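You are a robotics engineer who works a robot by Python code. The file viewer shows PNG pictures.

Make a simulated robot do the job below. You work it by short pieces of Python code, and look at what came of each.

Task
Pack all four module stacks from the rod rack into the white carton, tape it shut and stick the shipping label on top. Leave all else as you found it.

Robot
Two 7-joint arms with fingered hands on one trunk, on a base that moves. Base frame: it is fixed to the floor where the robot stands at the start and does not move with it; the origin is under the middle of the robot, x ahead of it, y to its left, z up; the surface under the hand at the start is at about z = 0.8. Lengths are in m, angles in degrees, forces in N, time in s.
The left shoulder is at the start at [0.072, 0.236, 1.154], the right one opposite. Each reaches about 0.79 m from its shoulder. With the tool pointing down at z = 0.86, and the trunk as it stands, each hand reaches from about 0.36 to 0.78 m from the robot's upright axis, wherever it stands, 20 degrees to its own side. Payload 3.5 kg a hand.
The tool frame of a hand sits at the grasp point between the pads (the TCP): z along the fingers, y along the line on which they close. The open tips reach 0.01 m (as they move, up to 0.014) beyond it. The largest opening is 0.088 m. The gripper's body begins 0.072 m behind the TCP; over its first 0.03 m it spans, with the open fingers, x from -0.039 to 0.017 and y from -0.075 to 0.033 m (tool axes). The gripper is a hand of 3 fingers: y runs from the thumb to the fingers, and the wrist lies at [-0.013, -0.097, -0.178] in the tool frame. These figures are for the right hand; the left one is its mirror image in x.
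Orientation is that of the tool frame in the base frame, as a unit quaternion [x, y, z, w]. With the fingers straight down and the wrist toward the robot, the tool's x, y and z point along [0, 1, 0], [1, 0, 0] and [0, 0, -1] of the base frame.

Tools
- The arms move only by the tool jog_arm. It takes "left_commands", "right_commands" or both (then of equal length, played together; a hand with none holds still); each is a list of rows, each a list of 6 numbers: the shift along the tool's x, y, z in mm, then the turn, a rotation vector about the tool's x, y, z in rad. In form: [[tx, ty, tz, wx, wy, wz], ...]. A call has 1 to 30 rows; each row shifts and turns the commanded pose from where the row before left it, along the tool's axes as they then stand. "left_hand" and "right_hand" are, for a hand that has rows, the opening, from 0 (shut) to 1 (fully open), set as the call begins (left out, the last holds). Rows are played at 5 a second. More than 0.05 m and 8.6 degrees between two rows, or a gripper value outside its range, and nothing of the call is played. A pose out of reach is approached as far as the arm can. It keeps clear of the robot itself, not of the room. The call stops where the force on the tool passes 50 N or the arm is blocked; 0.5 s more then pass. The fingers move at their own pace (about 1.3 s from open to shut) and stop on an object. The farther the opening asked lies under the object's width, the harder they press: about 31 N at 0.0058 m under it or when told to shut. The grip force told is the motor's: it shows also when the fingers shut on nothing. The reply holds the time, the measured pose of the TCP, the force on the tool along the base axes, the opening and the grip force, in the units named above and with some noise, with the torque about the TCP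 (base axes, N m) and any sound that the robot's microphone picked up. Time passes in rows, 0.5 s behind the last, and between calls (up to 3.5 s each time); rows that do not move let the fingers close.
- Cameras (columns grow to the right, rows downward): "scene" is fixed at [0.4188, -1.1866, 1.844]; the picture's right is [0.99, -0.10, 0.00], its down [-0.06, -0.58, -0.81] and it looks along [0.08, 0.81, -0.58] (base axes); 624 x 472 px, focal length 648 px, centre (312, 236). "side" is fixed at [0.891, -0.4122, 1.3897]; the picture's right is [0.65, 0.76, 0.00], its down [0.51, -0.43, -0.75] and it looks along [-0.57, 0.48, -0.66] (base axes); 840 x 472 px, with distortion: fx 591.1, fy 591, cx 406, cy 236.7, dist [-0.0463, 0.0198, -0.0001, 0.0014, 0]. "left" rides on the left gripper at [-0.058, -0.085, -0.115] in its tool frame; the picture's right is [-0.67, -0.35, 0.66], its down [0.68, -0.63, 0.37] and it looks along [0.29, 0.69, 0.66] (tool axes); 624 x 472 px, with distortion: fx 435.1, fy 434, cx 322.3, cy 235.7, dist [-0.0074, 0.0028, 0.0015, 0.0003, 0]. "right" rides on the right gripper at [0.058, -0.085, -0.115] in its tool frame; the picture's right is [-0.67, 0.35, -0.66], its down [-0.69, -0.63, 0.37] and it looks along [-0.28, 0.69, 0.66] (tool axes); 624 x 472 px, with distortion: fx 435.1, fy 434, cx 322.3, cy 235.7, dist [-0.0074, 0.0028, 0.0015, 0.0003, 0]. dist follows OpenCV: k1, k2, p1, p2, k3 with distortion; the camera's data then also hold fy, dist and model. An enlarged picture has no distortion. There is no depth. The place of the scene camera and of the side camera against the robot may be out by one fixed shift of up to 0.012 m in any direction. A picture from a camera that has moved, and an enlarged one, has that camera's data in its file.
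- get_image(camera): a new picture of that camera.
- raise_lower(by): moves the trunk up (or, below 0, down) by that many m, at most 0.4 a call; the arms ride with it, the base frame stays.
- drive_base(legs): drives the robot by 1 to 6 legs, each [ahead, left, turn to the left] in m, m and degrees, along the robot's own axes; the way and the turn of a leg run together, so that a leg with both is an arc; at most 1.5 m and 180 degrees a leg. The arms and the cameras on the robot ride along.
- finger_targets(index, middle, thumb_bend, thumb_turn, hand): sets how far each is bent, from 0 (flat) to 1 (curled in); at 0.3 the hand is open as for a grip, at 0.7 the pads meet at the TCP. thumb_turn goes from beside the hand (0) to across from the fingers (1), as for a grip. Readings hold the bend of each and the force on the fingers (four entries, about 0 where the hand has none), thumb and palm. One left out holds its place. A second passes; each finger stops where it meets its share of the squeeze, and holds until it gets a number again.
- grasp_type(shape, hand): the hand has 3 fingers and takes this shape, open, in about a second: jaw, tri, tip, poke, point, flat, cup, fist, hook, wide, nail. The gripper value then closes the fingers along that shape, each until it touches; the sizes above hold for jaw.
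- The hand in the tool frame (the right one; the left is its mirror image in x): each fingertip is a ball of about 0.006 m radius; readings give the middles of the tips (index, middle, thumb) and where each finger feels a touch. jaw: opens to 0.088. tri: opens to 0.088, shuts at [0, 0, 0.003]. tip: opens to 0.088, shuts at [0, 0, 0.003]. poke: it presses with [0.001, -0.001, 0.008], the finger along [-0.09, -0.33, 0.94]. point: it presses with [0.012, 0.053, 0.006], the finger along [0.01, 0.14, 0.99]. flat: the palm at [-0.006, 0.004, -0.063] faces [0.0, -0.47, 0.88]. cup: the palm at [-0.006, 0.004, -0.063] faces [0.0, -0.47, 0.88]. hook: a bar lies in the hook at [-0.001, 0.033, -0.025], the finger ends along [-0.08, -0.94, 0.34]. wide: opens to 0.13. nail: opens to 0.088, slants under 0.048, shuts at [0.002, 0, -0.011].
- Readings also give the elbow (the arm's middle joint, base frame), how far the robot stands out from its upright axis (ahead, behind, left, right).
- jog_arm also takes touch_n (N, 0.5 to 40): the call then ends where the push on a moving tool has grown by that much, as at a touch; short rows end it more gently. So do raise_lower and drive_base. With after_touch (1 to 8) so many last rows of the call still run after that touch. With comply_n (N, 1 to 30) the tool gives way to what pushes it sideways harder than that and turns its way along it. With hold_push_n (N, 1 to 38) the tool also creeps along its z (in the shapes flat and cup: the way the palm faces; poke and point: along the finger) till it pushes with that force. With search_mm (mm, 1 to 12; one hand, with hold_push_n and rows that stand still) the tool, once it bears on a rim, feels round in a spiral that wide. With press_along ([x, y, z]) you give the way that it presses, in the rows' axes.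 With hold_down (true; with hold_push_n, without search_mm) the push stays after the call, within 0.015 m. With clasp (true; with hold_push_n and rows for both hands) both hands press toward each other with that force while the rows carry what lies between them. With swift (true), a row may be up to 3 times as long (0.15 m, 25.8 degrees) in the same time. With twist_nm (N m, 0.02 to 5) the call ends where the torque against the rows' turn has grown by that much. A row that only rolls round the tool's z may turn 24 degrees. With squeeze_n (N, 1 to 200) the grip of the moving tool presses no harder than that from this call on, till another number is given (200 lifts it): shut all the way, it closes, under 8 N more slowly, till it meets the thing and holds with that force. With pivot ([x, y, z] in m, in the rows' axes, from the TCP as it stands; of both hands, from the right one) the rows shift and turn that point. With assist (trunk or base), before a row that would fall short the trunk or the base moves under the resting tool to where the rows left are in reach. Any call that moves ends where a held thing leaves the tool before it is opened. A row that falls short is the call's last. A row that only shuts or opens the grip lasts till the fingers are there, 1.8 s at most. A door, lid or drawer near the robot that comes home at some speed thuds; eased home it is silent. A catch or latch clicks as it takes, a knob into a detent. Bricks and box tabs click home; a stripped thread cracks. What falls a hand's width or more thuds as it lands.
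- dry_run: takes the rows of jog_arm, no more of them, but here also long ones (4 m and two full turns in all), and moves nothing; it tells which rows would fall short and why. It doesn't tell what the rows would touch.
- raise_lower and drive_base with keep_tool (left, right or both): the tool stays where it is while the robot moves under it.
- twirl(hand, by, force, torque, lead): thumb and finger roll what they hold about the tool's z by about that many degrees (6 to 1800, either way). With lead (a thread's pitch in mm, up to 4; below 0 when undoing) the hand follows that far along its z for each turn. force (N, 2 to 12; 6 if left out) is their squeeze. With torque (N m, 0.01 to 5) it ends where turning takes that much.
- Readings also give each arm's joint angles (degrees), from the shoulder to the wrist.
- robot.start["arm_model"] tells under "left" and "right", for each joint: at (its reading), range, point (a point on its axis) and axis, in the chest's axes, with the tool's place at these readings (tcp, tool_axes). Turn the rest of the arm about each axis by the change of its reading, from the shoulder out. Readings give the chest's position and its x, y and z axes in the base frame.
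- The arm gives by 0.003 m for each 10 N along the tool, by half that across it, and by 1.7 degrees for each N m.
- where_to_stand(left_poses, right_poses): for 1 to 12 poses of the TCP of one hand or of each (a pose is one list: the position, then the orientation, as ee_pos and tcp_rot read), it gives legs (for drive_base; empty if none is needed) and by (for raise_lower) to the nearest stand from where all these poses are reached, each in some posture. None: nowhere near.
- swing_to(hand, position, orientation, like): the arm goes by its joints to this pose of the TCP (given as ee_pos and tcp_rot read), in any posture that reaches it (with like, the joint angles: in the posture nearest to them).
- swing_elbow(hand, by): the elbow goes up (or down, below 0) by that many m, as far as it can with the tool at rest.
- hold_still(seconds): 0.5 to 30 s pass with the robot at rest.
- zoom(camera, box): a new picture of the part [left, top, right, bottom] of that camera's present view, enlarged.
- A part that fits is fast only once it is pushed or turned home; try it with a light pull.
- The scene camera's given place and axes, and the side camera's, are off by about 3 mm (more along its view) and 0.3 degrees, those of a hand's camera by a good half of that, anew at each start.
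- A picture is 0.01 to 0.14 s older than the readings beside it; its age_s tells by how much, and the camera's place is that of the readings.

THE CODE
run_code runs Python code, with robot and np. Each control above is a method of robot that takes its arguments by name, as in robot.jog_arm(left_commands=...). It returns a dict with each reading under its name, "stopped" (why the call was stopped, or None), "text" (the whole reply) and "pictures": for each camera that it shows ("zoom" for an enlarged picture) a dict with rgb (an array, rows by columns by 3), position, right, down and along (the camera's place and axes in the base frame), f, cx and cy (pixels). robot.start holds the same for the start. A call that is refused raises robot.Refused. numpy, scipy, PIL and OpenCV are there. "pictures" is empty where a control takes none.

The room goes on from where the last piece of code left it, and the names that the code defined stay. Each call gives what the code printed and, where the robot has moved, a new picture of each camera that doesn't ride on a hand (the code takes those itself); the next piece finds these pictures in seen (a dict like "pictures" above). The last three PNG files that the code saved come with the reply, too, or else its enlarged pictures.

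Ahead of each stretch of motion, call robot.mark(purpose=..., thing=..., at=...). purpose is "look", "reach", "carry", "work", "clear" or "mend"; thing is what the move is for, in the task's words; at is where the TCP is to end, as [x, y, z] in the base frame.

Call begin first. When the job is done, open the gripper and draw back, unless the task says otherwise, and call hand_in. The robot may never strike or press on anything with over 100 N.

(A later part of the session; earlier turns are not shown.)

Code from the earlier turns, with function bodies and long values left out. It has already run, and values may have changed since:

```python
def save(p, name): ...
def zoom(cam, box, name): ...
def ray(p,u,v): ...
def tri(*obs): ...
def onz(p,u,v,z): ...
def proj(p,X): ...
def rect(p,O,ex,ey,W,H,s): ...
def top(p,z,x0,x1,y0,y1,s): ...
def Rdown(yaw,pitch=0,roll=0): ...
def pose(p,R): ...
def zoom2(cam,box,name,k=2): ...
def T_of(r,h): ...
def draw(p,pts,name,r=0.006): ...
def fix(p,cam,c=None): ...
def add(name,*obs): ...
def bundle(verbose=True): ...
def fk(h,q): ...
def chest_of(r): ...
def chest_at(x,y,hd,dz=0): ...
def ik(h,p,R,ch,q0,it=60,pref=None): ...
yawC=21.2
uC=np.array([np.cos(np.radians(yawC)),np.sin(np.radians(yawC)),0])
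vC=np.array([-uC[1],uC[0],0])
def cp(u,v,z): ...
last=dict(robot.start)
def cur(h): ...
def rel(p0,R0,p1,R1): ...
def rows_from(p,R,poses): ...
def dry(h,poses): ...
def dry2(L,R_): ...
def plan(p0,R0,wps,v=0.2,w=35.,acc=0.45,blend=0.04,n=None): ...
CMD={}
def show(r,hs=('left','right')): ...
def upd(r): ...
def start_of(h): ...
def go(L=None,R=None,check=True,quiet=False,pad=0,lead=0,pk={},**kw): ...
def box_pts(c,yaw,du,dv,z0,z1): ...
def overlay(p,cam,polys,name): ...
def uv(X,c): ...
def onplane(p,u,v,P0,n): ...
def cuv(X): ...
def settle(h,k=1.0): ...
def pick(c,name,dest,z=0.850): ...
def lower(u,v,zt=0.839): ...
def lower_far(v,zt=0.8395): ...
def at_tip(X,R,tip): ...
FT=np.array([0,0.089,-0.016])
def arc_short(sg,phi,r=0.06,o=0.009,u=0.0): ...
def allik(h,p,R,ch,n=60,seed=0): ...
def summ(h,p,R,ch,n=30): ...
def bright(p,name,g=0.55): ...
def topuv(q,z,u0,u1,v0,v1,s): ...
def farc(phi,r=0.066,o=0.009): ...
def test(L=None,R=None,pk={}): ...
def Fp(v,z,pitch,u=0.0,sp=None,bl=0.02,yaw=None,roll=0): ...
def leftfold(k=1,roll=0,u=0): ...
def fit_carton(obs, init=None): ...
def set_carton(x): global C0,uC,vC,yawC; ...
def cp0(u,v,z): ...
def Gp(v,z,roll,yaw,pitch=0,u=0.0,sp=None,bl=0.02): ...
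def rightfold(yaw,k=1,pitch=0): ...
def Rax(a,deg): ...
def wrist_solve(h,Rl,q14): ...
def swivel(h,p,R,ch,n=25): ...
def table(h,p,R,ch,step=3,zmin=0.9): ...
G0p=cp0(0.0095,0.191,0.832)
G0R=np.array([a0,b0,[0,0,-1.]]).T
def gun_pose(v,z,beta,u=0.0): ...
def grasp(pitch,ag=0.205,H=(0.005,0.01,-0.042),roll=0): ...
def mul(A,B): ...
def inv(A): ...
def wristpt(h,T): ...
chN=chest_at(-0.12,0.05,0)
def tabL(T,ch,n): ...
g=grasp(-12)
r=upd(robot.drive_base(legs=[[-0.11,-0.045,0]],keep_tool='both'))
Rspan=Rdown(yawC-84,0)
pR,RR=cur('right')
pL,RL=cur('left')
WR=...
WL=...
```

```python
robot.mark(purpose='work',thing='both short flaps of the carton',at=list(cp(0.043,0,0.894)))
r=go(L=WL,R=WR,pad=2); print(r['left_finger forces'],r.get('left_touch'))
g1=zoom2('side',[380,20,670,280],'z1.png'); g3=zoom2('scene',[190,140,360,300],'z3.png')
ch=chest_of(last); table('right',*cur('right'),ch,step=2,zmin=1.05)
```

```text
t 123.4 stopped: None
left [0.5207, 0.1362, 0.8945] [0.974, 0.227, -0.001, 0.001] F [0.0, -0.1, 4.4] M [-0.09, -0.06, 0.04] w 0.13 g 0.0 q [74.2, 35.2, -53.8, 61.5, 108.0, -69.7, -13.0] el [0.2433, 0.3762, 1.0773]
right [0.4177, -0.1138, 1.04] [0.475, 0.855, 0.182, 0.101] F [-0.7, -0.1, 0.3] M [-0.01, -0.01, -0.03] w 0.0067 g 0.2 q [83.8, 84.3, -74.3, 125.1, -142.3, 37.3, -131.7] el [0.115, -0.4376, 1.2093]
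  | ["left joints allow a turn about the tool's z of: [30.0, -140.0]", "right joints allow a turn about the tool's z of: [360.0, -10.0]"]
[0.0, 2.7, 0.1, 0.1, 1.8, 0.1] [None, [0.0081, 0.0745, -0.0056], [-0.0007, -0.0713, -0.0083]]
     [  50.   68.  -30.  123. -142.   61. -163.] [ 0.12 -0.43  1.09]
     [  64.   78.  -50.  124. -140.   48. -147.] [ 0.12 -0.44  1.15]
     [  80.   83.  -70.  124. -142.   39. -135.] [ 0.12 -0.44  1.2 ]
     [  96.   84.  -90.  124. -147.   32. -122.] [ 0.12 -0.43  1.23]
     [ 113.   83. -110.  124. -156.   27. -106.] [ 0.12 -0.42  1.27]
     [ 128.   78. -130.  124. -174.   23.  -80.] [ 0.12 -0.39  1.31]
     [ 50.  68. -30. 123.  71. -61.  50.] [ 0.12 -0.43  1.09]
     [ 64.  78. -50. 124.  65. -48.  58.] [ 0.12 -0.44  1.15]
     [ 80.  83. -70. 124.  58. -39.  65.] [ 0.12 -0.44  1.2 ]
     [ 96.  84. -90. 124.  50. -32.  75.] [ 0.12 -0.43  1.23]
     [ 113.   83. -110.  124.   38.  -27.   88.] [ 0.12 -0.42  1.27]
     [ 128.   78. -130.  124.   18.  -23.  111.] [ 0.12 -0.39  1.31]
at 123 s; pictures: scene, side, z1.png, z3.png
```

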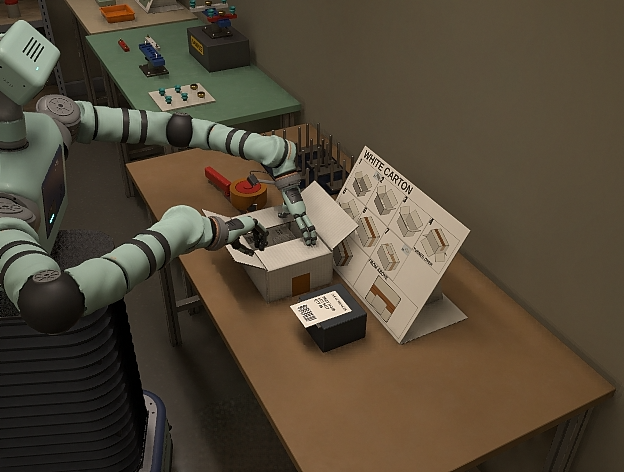

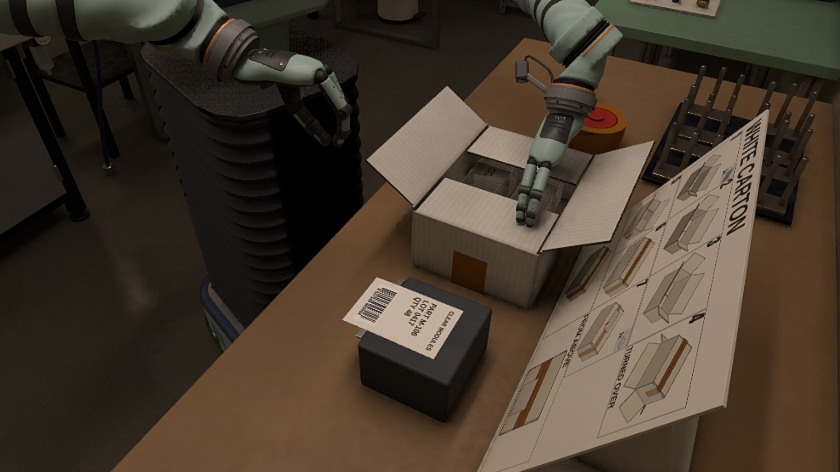

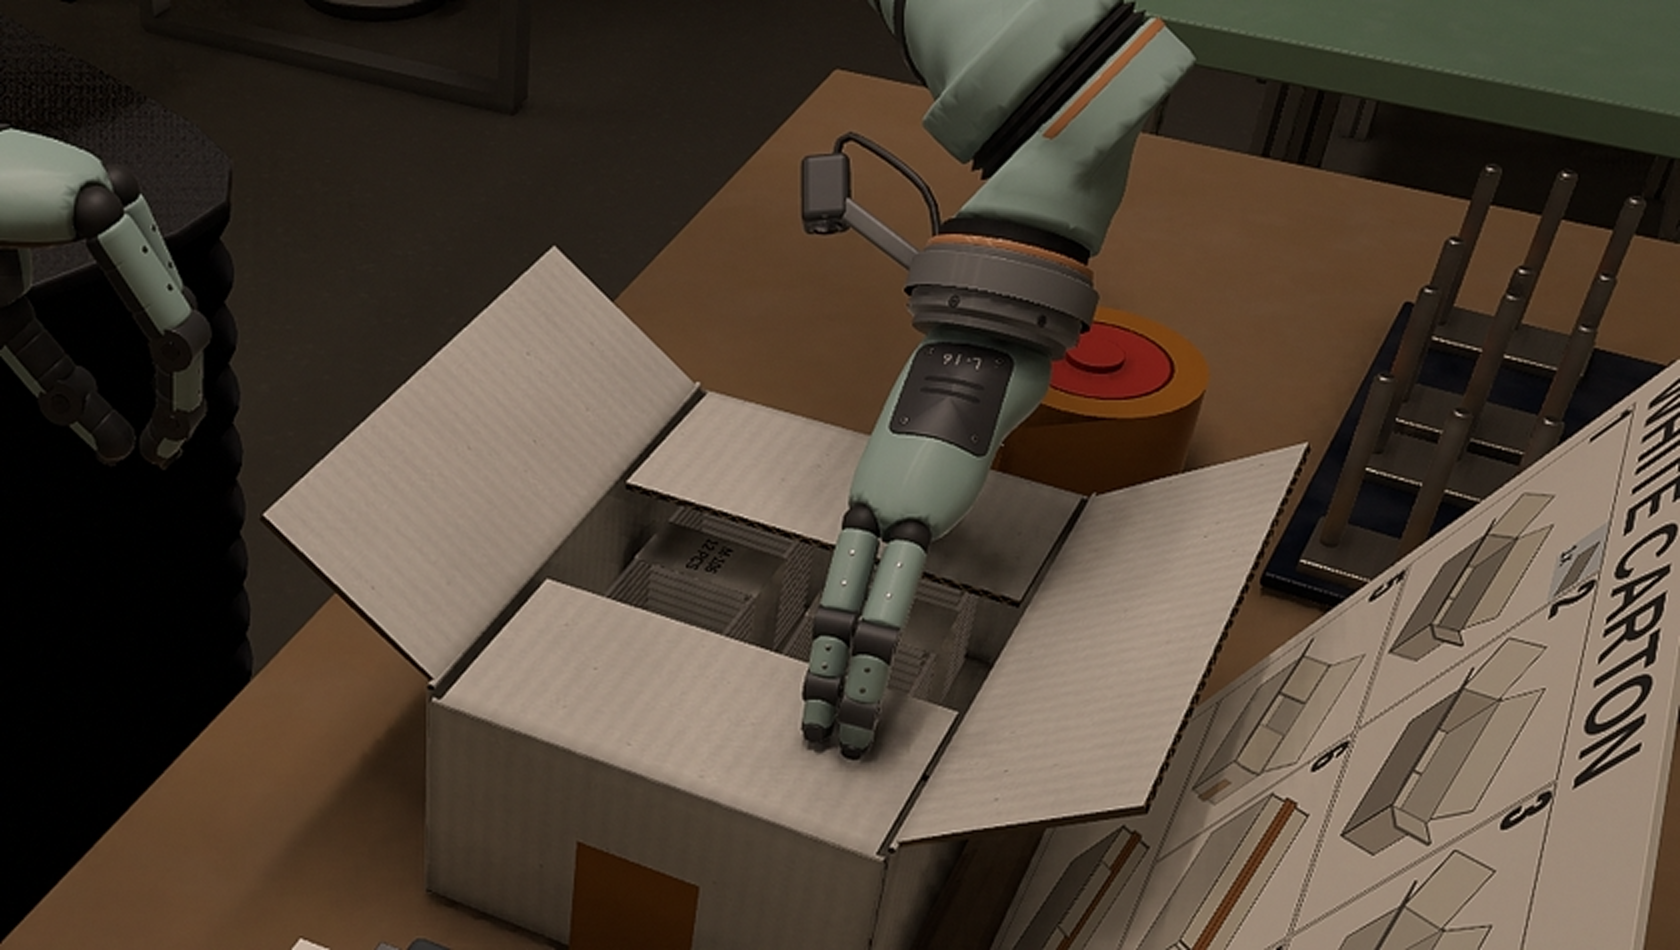

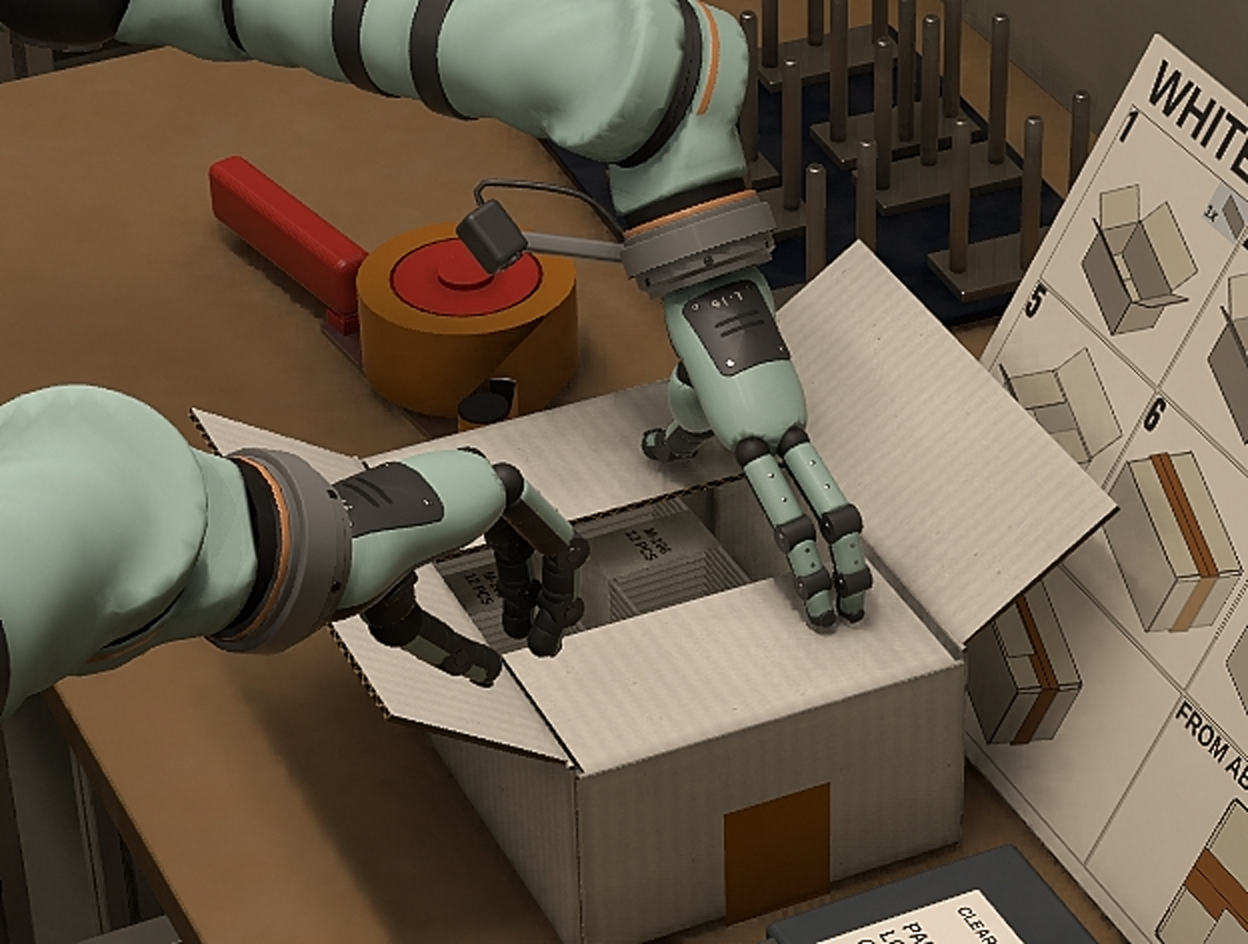

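```python
def fkb(h,q,ch):
    t,R,pts,_=fk(h,q); return ch[0]+ch[1]@t,ch[1]@R,pts@ch[1].T+ch[0]
qa=np.array(last['right_joint angles'])
for tgt in [(cp(-0.22,-0.15,1.0),Rdown(yawC+30,-12)),(cp(-0.24,-0.11,0.985),Rdown(yawC+32,-6))]:
    o=[a for a in swivel('right',*tgt,ch) if a[0][5]<0]; qb=min(o,key=lambda a:abs(a[0][2]+70))[0]; print('target',qb.round(0))
    for s in np.linspace(0,1,11):
        p,R,pts=fkb('right',qa+(qb-qa)*s,ch); print('  ',cuv(p).round(3),'cam',cuv(p+R@[0.058,-0.085,-0.115]).round(3),'wrist',cuv(pts[5]).round(3))
```

```text
target [ 78.  85. -70. 133.  84. -40.  37.]
   [-0.145 -0.201  1.043] cam [-0.279 -0.17   1.113] wrist [-0.3   -0.246  1.165]
   [-0.169 -0.147  1.047] cam [-0.28  -0.152  1.154] wrist [-0.303 -0.244  1.164]
   [-0.182 -0.107  1.075] cam [-0.266 -0.161  1.193] wrist [-0.306 -0.242  1.163]
   [-0.181 -0.09   1.113] cam [-0.245 -0.189  1.212] wrist [-0.308 -0.24   1.162]
   [-0.169 -0.095  1.144] cam [-0.227 -0.225  1.203] wrist [-0.311 -0.238  1.16 ]
   [-0.15  -0.116  1.157] cam [-0.22  -0.253  1.169] wrist [-0.314 -0.237  1.159]
   [-0.135 -0.144  1.145] cam [-0.232 -0.263  1.124] wrist [-0.316 -0.235  1.158]
   [-0.132 -0.167  1.114] cam [-0.259 -0.25   1.085] wrist [-0.319 -0.233  1.157]
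   [-0.146 -0.178  1.071] cam [-0.294 -0.22   1.065] wrist [-0.322 -0.231  1.156]
   [-0.176 -0.171  1.029] cam [-0.324 -0.184  1.071] wrist [-0.325 -0.229  1.155]
   [-0.22 -0.15  1.  ] cam [-0.342 -0.153  1.095] wrist [-0.328 -0.227  1.154]
target [ 80.  79. -70. 137.  82. -52.  48.]
   [-0.145 -0.201  1.043] cam [-0.279 -0.17   1.113] wrist [-0.3   -0.246  1.165]
   [-0.169 -0.137  1.05 ] cam [-0.281 -0.147  1.156] wrist [-0.303 -0.239  1.164]
   [-0.184 -0.09   1.082] cam [-0.269 -0.151  1.196] wrist [-0.305 -0.232  1.162]
   [-0.185 -0.068  1.123] cam [-0.247 -0.176  1.215] wrist [-0.308 -0.226  1.16 ]
   [-0.172 -0.071  1.156] cam [-0.227 -0.206  1.204] wrist [-0.31  -0.219  1.159]
   [-0.152 -0.09   1.167] cam [-0.22  -0.228  1.168] wrist [-0.313 -0.212  1.158]
   [-0.136 -0.114  1.152] cam [-0.231 -0.231  1.121] wrist [-0.316 -0.206  1.156]
   [-0.133 -0.133  1.114] cam [-0.26  -0.213  1.081] wrist [-0.32  -0.2    1.155]
   [-0.149 -0.139  1.065] cam [-0.298 -0.18   1.063] wrist [-0.323 -0.194  1.154]
   [-0.186 -0.13   1.018] cam [-0.332 -0.144  1.068] wrist [-0.327 -0.188  1.153]
   [-0.24  -0.11   0.985] cam [-0.353 -0.112  1.09 ] wrist [-0.331 -0.182  1.152]
at 123 s; pictures: none, as the robot has not moved
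```

```python
tgt=(cp(-0.25,-0.125,0.985),Rdown(yawC+38,-8))
o=[a for a in swivel('right',*tgt,ch) if a[0][5]<0]; qb=min(o,key=lambda a:abs(a[0][2]+60))[0]; print(qb.round(0))
robot.mark(purpose='reach',thing='near long flap of the carton',at=list(at_tip(cp(-0.155,-0.02,0.93),Rdown(yawC+38,-5),FT)[0]))
P=pose(*tgt)
r=upd(robot.swing_to(hand='right',position=P[:3],orientation=P[3:],like=list(map(float,qb)))); show(r); CMD.pop('right',None)
if not r['stopped']:
    r=upd(robot.grasp_type(shape='flat',hand='right')); print(r['right_fingertips'],r['right_bend'],r['left_finger forces'])
g1=zoom2('side',[200,20,670,320],'z1.png'); g3=zoom2('scene',[150,140,360,320],'z3.png')
```

```text
[ 69.  82. -60. 136.  91. -48.  30.]
t 127.5 stopped: None
left [0.5208, 0.1362, 0.8943] [0.974, 0.227, -0.001, 0.001] F [1.3, -0.2, 4.1] M [0.0, -0.03, 0.0] w 0.13 g 0.0 q [74.0, 35.0, -53.7, 61.1, 108.0, -69.6, -13.4] el [0.2398, 0.3771, 1.0758]
right [0.2886, -0.0792, 0.984] [0.272, 0.96, 0.067, 0.018] F [0.1, 0.6, 0.6] M [-0.01, -0.02, -0.01] w 0.0067 g 0.1 q [69.6, 83.0, -60.6, 136.3, 90.8, -47.3, 29.8] el [0.1082, -0.4431, 1.1765]
[[0.0106, 0.0789, -0.018], [-0.0088, 0.0828, -0.0086], [0.0369, 0.0451, -0.0377]] [0.02, 0.05, 0.73, 0.2] [0.0, 2.4, 0.0, 0.0, 1.2, 0.1]
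at 128 s; pictures: scene, side, z1.png, z3.png
```

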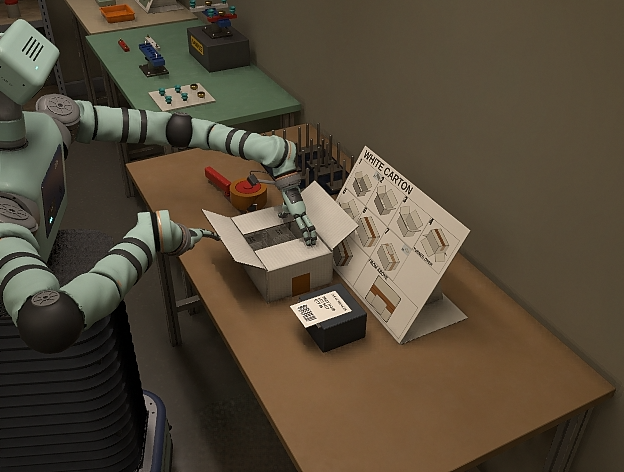

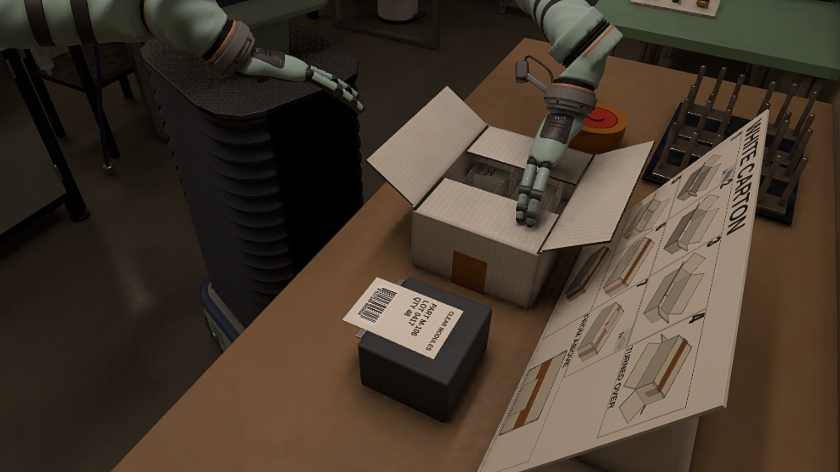

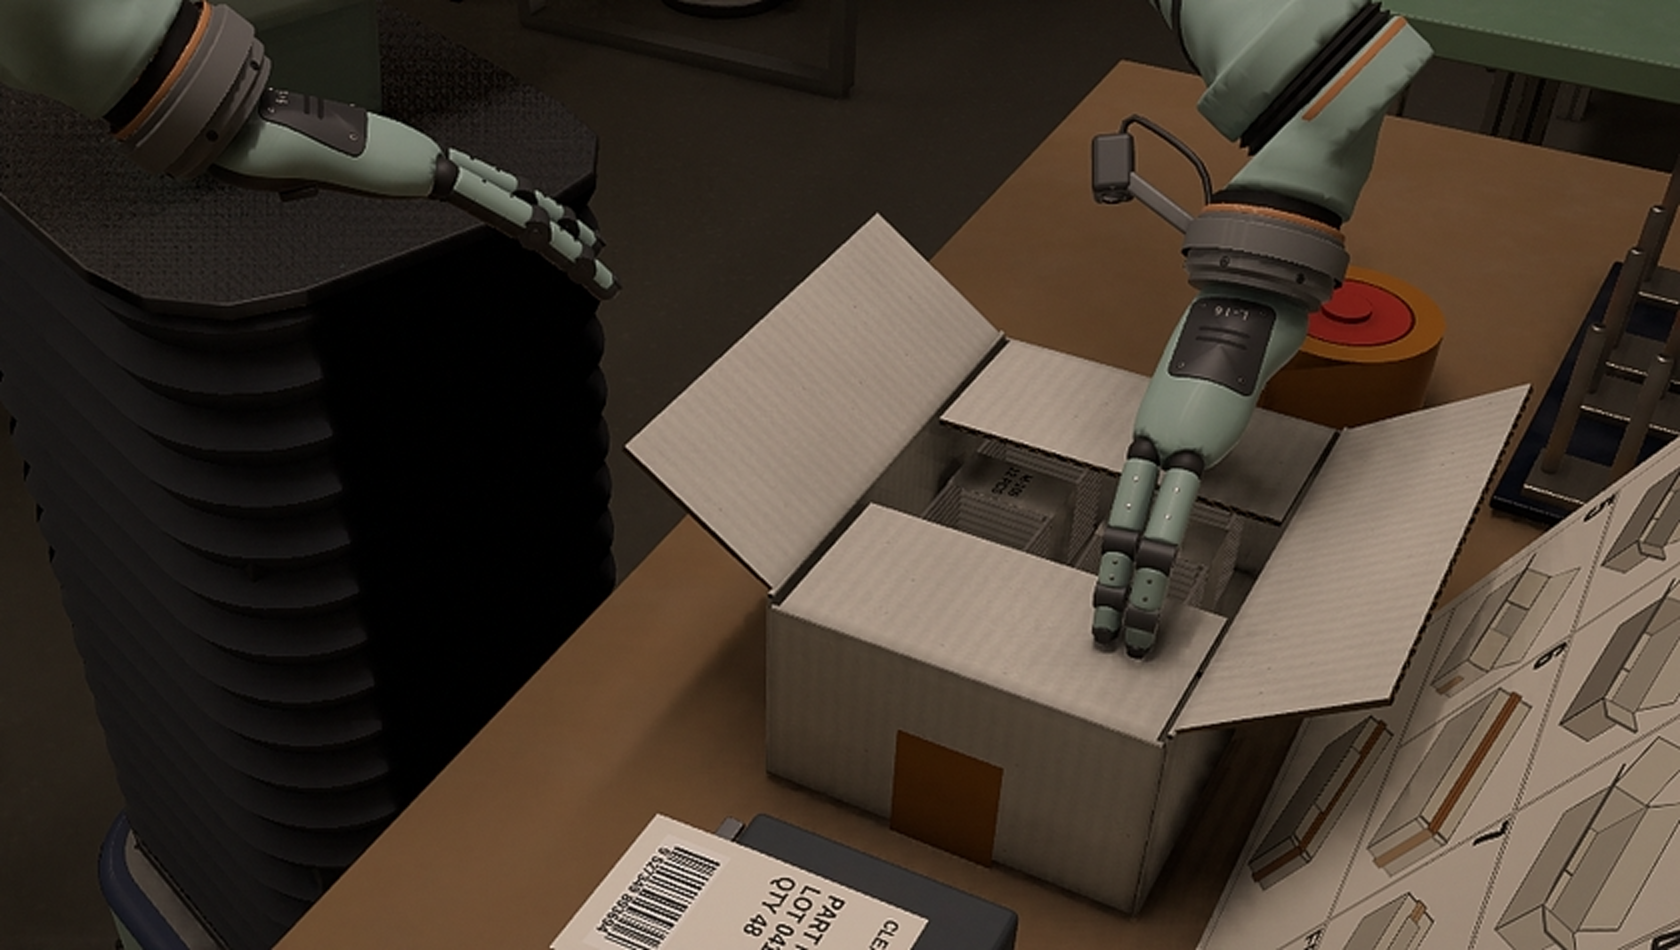

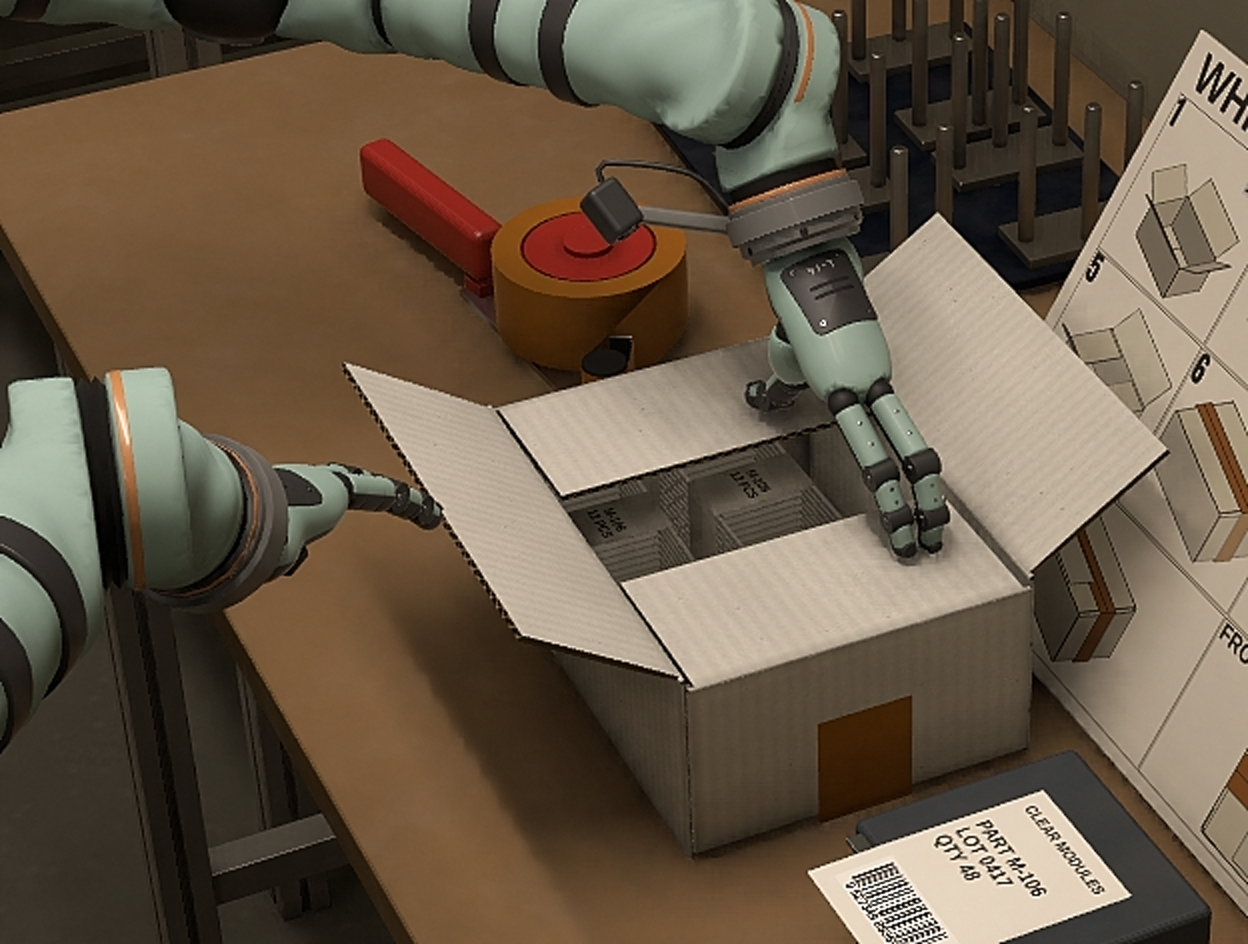

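```python
FTR=np.array([-0.009,0.088,-0.016])
def narc(phi,r=0.067,o=0.009):
    a=np.radians(phi); return -0.086+r*np.cos(a)-o*np.sin(a), 0.905+r*np.sin(a)+o*np.cos(a)
def Np(u,z,pitch,psi=38,v=-0.012,sp=None,bl=0.015):
    p,R=at_tip(cp(u,v,z),Rdown(yawC+psi,pitch),FTR); return (p,R,sp,bl)
WR=[Np(-0.183,0.935,-8,v=-0.03,sp=0.12),Np(-0.152,0.929,-8,sp=0.07,bl=0.008),Np(*narc(135),-8,sp=0.06),Np(*narc(112),-6,sp=0.07),Np(*narc(90),-4,sp=0.07),Np(*narc(65),-3,sp=0.07),Np(*narc(42),-5,psi=36,sp=0.07),Np(*narc(20),-9,psi=34,sp=0.06),Np(narc(0)[0],0.9145,-12,psi=33,sp=0.04)]
pL,RL=CMD['left']
WL=[(pL+[0,0,-0.005],RL,0.01)]
print(test(L=WL,R=WR,pk=dict(v=0.12)))
def go2(L,R,pk={},lagL=0,lagR=0,pad=0,check=True,**kw):
    """each hand at its own pace"""
    st0={h:start_of(h) for h in('left','right')}
    PP={'left':[st0['left']]*lagL+(plan(*st0['left'],L,**pk) if L else [st0['left']]),'right':[st0['right']]*lagR+(plan(*st0['right'],R,**pk) if R else [st0['right']])}
    n=max(map(len,PP.values()))+pad
    for h in PP: PP[h]=PP[h]+[PP[h][-1]]*(n-len(PP[h]))
    rows={h:rows_from(*st0[h],PP[h]) for h in PP}
    if check:
        t=robot.dry_run(**{h+'_commands':rows[h][:30] for h in PP})['text']
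        if 'every row is in reach' not in t: print('DRY:',t); raise RuntimeError('not in reach')
    for i in range(0,n,30):
        r=upd(robot.jog_arm(**{h+'_commands':rows[h][i:i+30] for h in PP},**kw))
        if r['stopped']: break
    for h in PP:
        if r['stopped']: CMD.pop(h,None)
        else: CMD[h]=PP[h][-1]
    show(r); return r
robot.mark(purpose='work',thing='near long flap of the carton',at=list(WR[-1][0]))
r=go2(WL,WR,pk=dict(v=0.12),pad=2)
print(r['left_finger forces'],r['right_finger forces'],r['right_fingertips'],r.get('right_touch'))
g1=zoom2('side',[300,20,670,300],'z1.png'); g3=zoom2('scene',[170,140,360,310],'z3.png'); g2=zoom2('left',[0,0,624,472],'z2.png')
```

```text
(23, ['every row is in reach'])
t 133.9 stopped: None
left [0.5216, 0.1363, 0.8899] [0.974, 0.227, -0.001, 0.001] F [0.6, 0.3, 4.8] M [-0.05, -0.03, -0.08] w 0.13 g 0.1 q [73.5, 34.7, -53.7, 60.8, 107.7, -69.1, -13.9] el [0.2415, 0.3764, 1.0754]
right [0.4119, 0.0457, 0.8818] [0.314, 0.943, 0.103, 0.036] F [-0.1, 2.1, 3.9] M [0.17, -0.24, 0.09] w 0.0807 g 0.0 q [66.8, 45.2, -65.6, 102.7, 65.0, -47.2, 36.6] el [0.2106, -0.3242, 1.0586]
  | ["left joints allow a turn about the tool's z of: [30.0, -140.0]", "right joints allow a turn about the tool's z of: [120.0, -250.0]"]
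[0.0, 2.7, 0.0, 0.1, 1.9, 0.0] [0.0, 3.8, 0.0, 0.1, 0.0, 0.1] [[0.0096, 0.0794, -0.0204], [-0.0101, 0.0901, -0.0163], [0.0342, 0.0482, -0.0392]] [None, [-0.0106, 0.0887, -0.0128], None]
at 134 s; pictures: scene, side, z1.png, z3.png, z2.png
```

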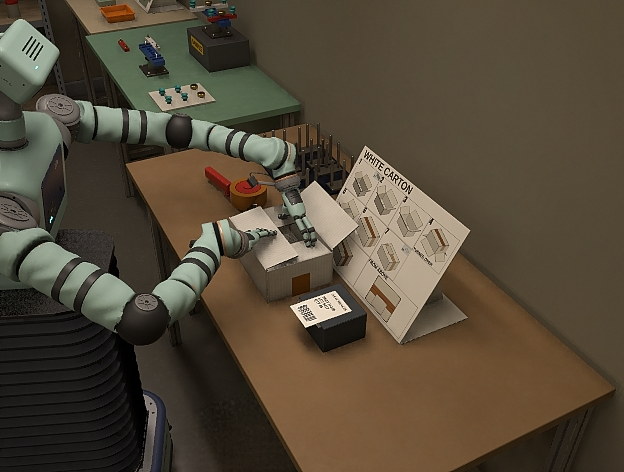

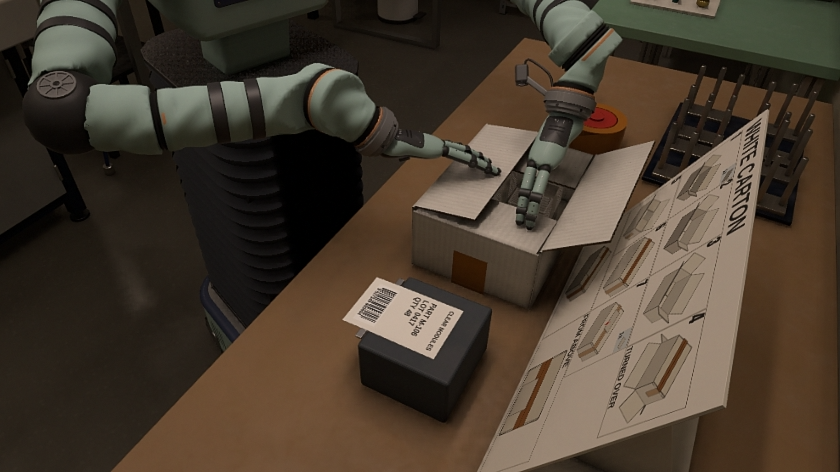

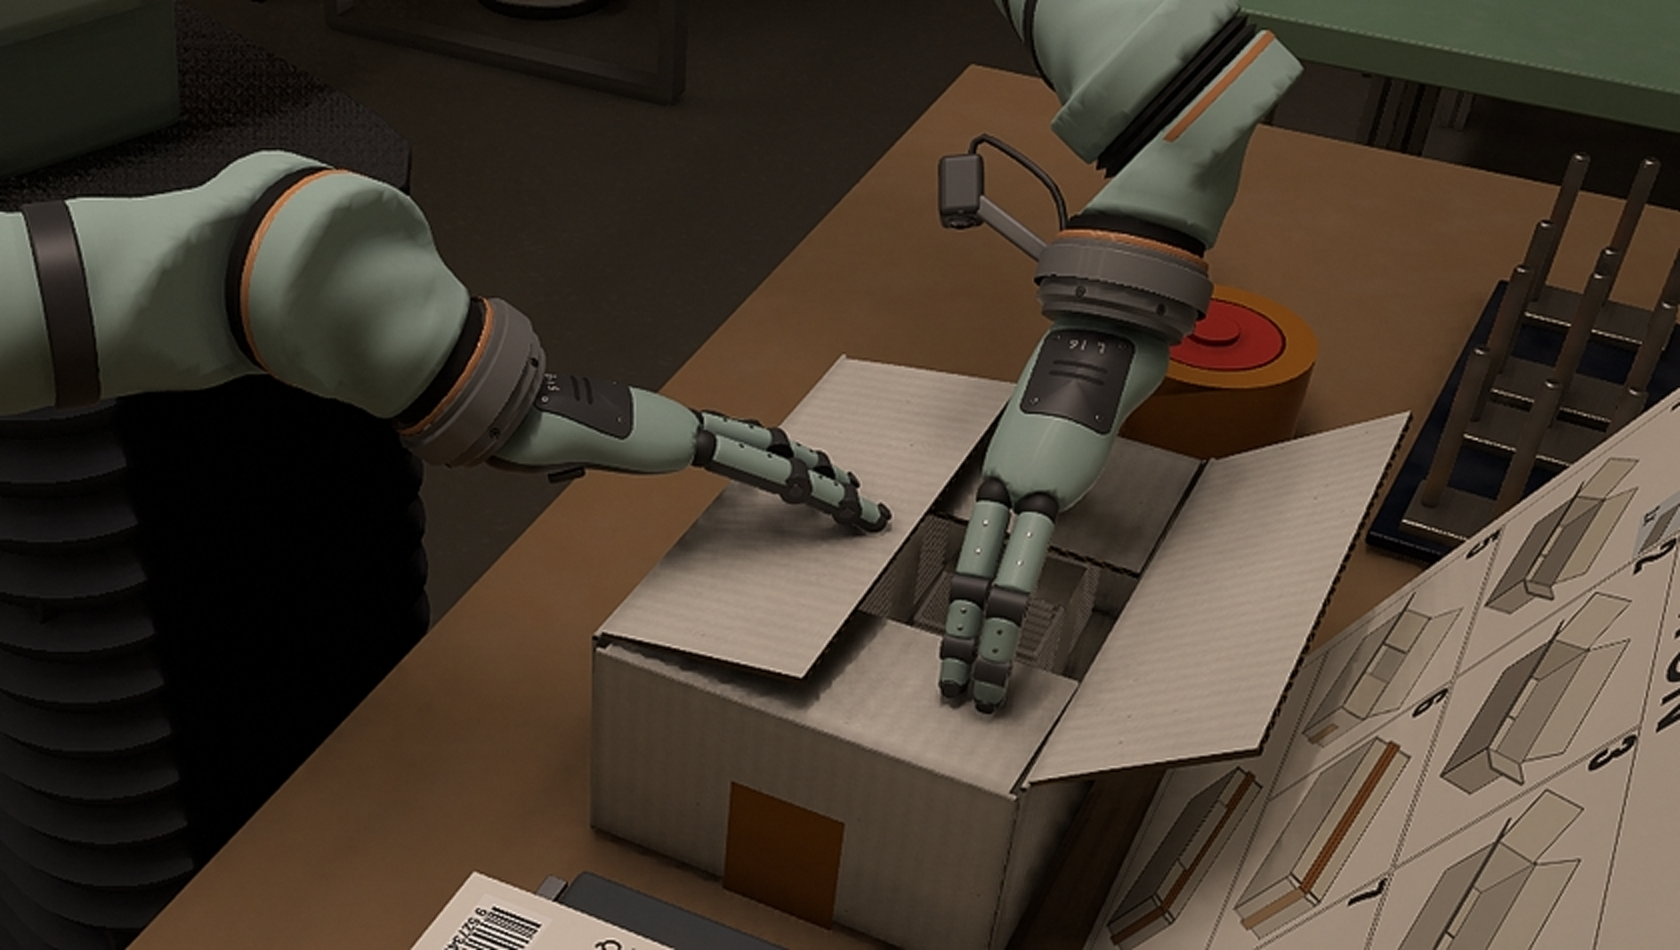

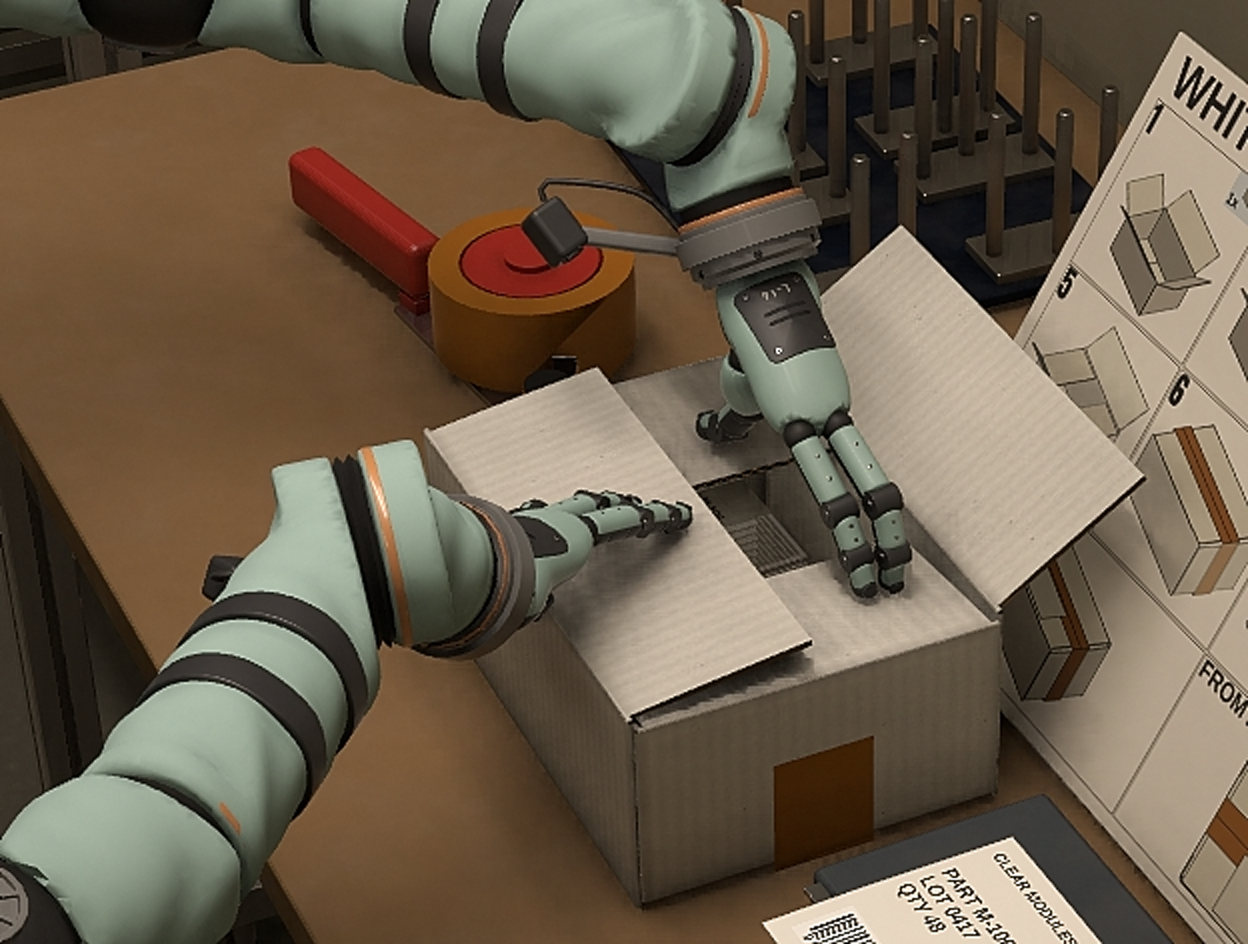

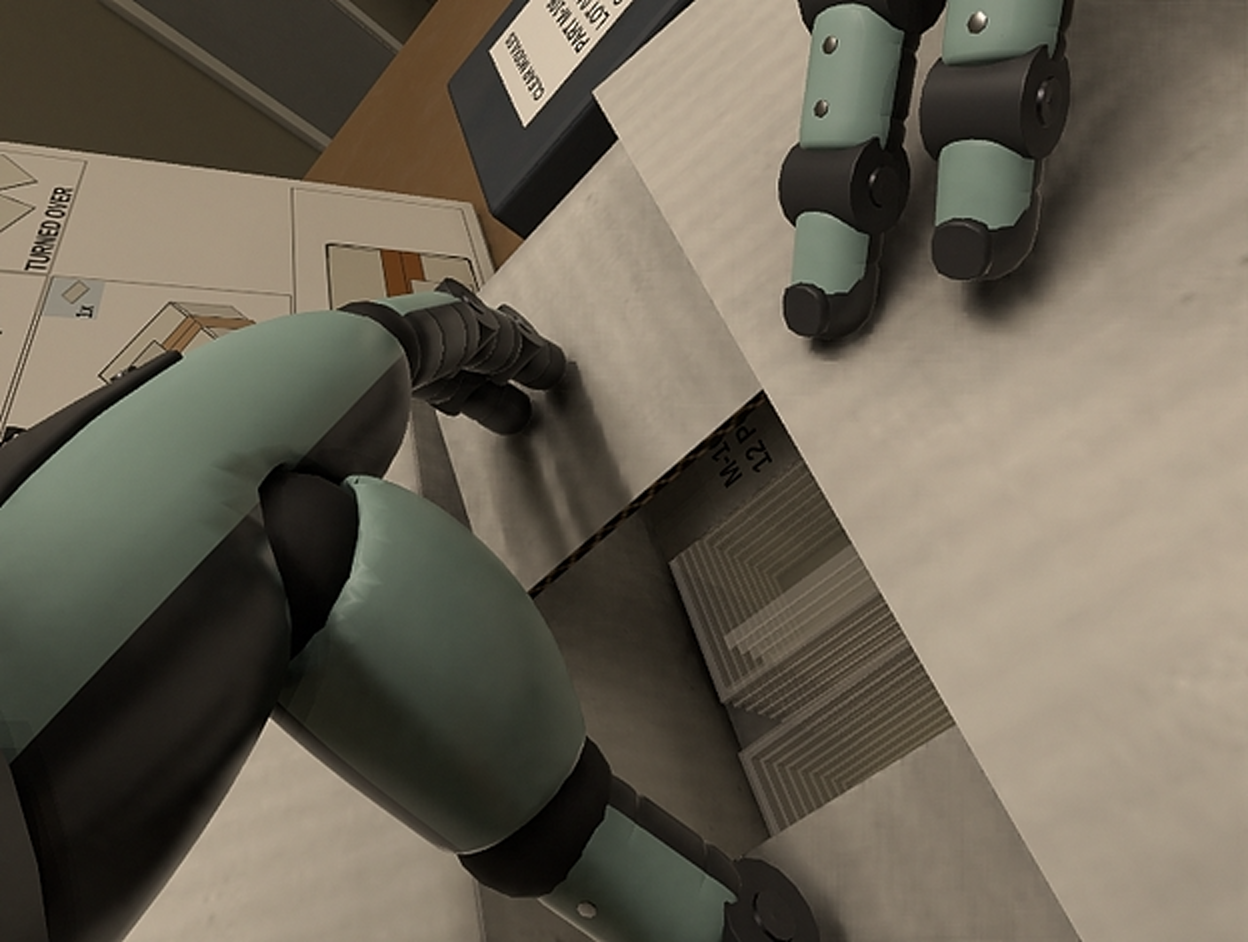

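```python
def press(h,n,rows=5,**kw):
    p,R=cur(h)
    r=upd(robot.jog_arm(**{h+'_commands':[[0]*6]*rows},hold_push_n=n,hold_down=True,press_along=list(map(float,R.T@[0,0,-1.])),**kw)); CMD.pop(h,None); show(r,[h]); return r
def tips(h): 
    p,R=cur(h); return np.array([cuv(p+R@np.array(t)) for t in last[h+'_fingertips']])
r=press('right',8); print(tips('right'),r['right_finger forces'])
robot.mark(purpose='reach',thing='far long flap of the carton',at=list(cp(0.15,0.085,0.925)))
pL,RL=CMD['left']
r=go(L=[(pL+[0,0,0.045],RL,0.1,0.02),(cp(0.07,0.04,0.975),Rdown(-45),0.15,0.03),(cp(0.14,0.088,0.985),Rdown(yawC-8,0),0.15)],pk=dict(v=0.15,w=38))
r=upd(robot.grasp_type(shape='hook',hand='left')); print(r['left_fingertips'],r['left_bend']); print(tips('right'),r['right_force'])
g1=zoom2('side',[380,10,700,290],'z1.png'); g3=zoom2('scene',[190,110,380,300],'z3.png'); g2=zoom2('left',[0,0,624,472],'z2.png')
```

```text
t 135.2 stopped: None
right [0.4125, 0.0459, 0.8778] [0.316, 0.943, 0.103, 0.036] F [0.8, 0.4, 3.2] M [0.22, -0.19, -0.07] w 0.0807 g 0.1 q [66.3, 44.9, -65.7, 102.4, 64.4, -46.9, 36.6] el [0.2082, -0.3235, 1.0541]
  | ["right joints allow a turn about the tool's z of: [120.0, -250.0]"]
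[[-0.0349 -0.0026  0.9149]
 [-0.0168 -0.014   0.9131]
 [-0.0772 -0.0005  0.9264]] [0.0, 3.7, 0.0, 0.0, 0.0, 0.0]
t 139.2 stopped: None
left [0.5822, 0.2546, 0.9853] [0.63, 0.776, 0.0, -0.003] F [0.2, 0.1, 0.6] M [0.05, -0.01, 0.02] w 0.13 g 0.0 q [88.3, 46.0, -68.2, 67.4, 82.5, -82.4, 80.0] el [0.243, 0.4063, 1.1554]
  | ["left joints allow a turn about the tool's z of: [70.0, -60.0]"]
[[-0.0059, 0.0293, -0.0149], [0.0087, 0.0325, -0.0079], [-0.0419, 0.0408, -0.0348]] [0.58, 0.51, 0.33, 0.14]
[[-0.0347 -0.0006  0.9101]
 [-0.0159 -0.011   0.9086]
 [-0.078   0.0001  0.9199]] [0.4, -0.1, 8.9]
at 141 s; pictures: scene, side, z1.png, z3.png, z2.png
```

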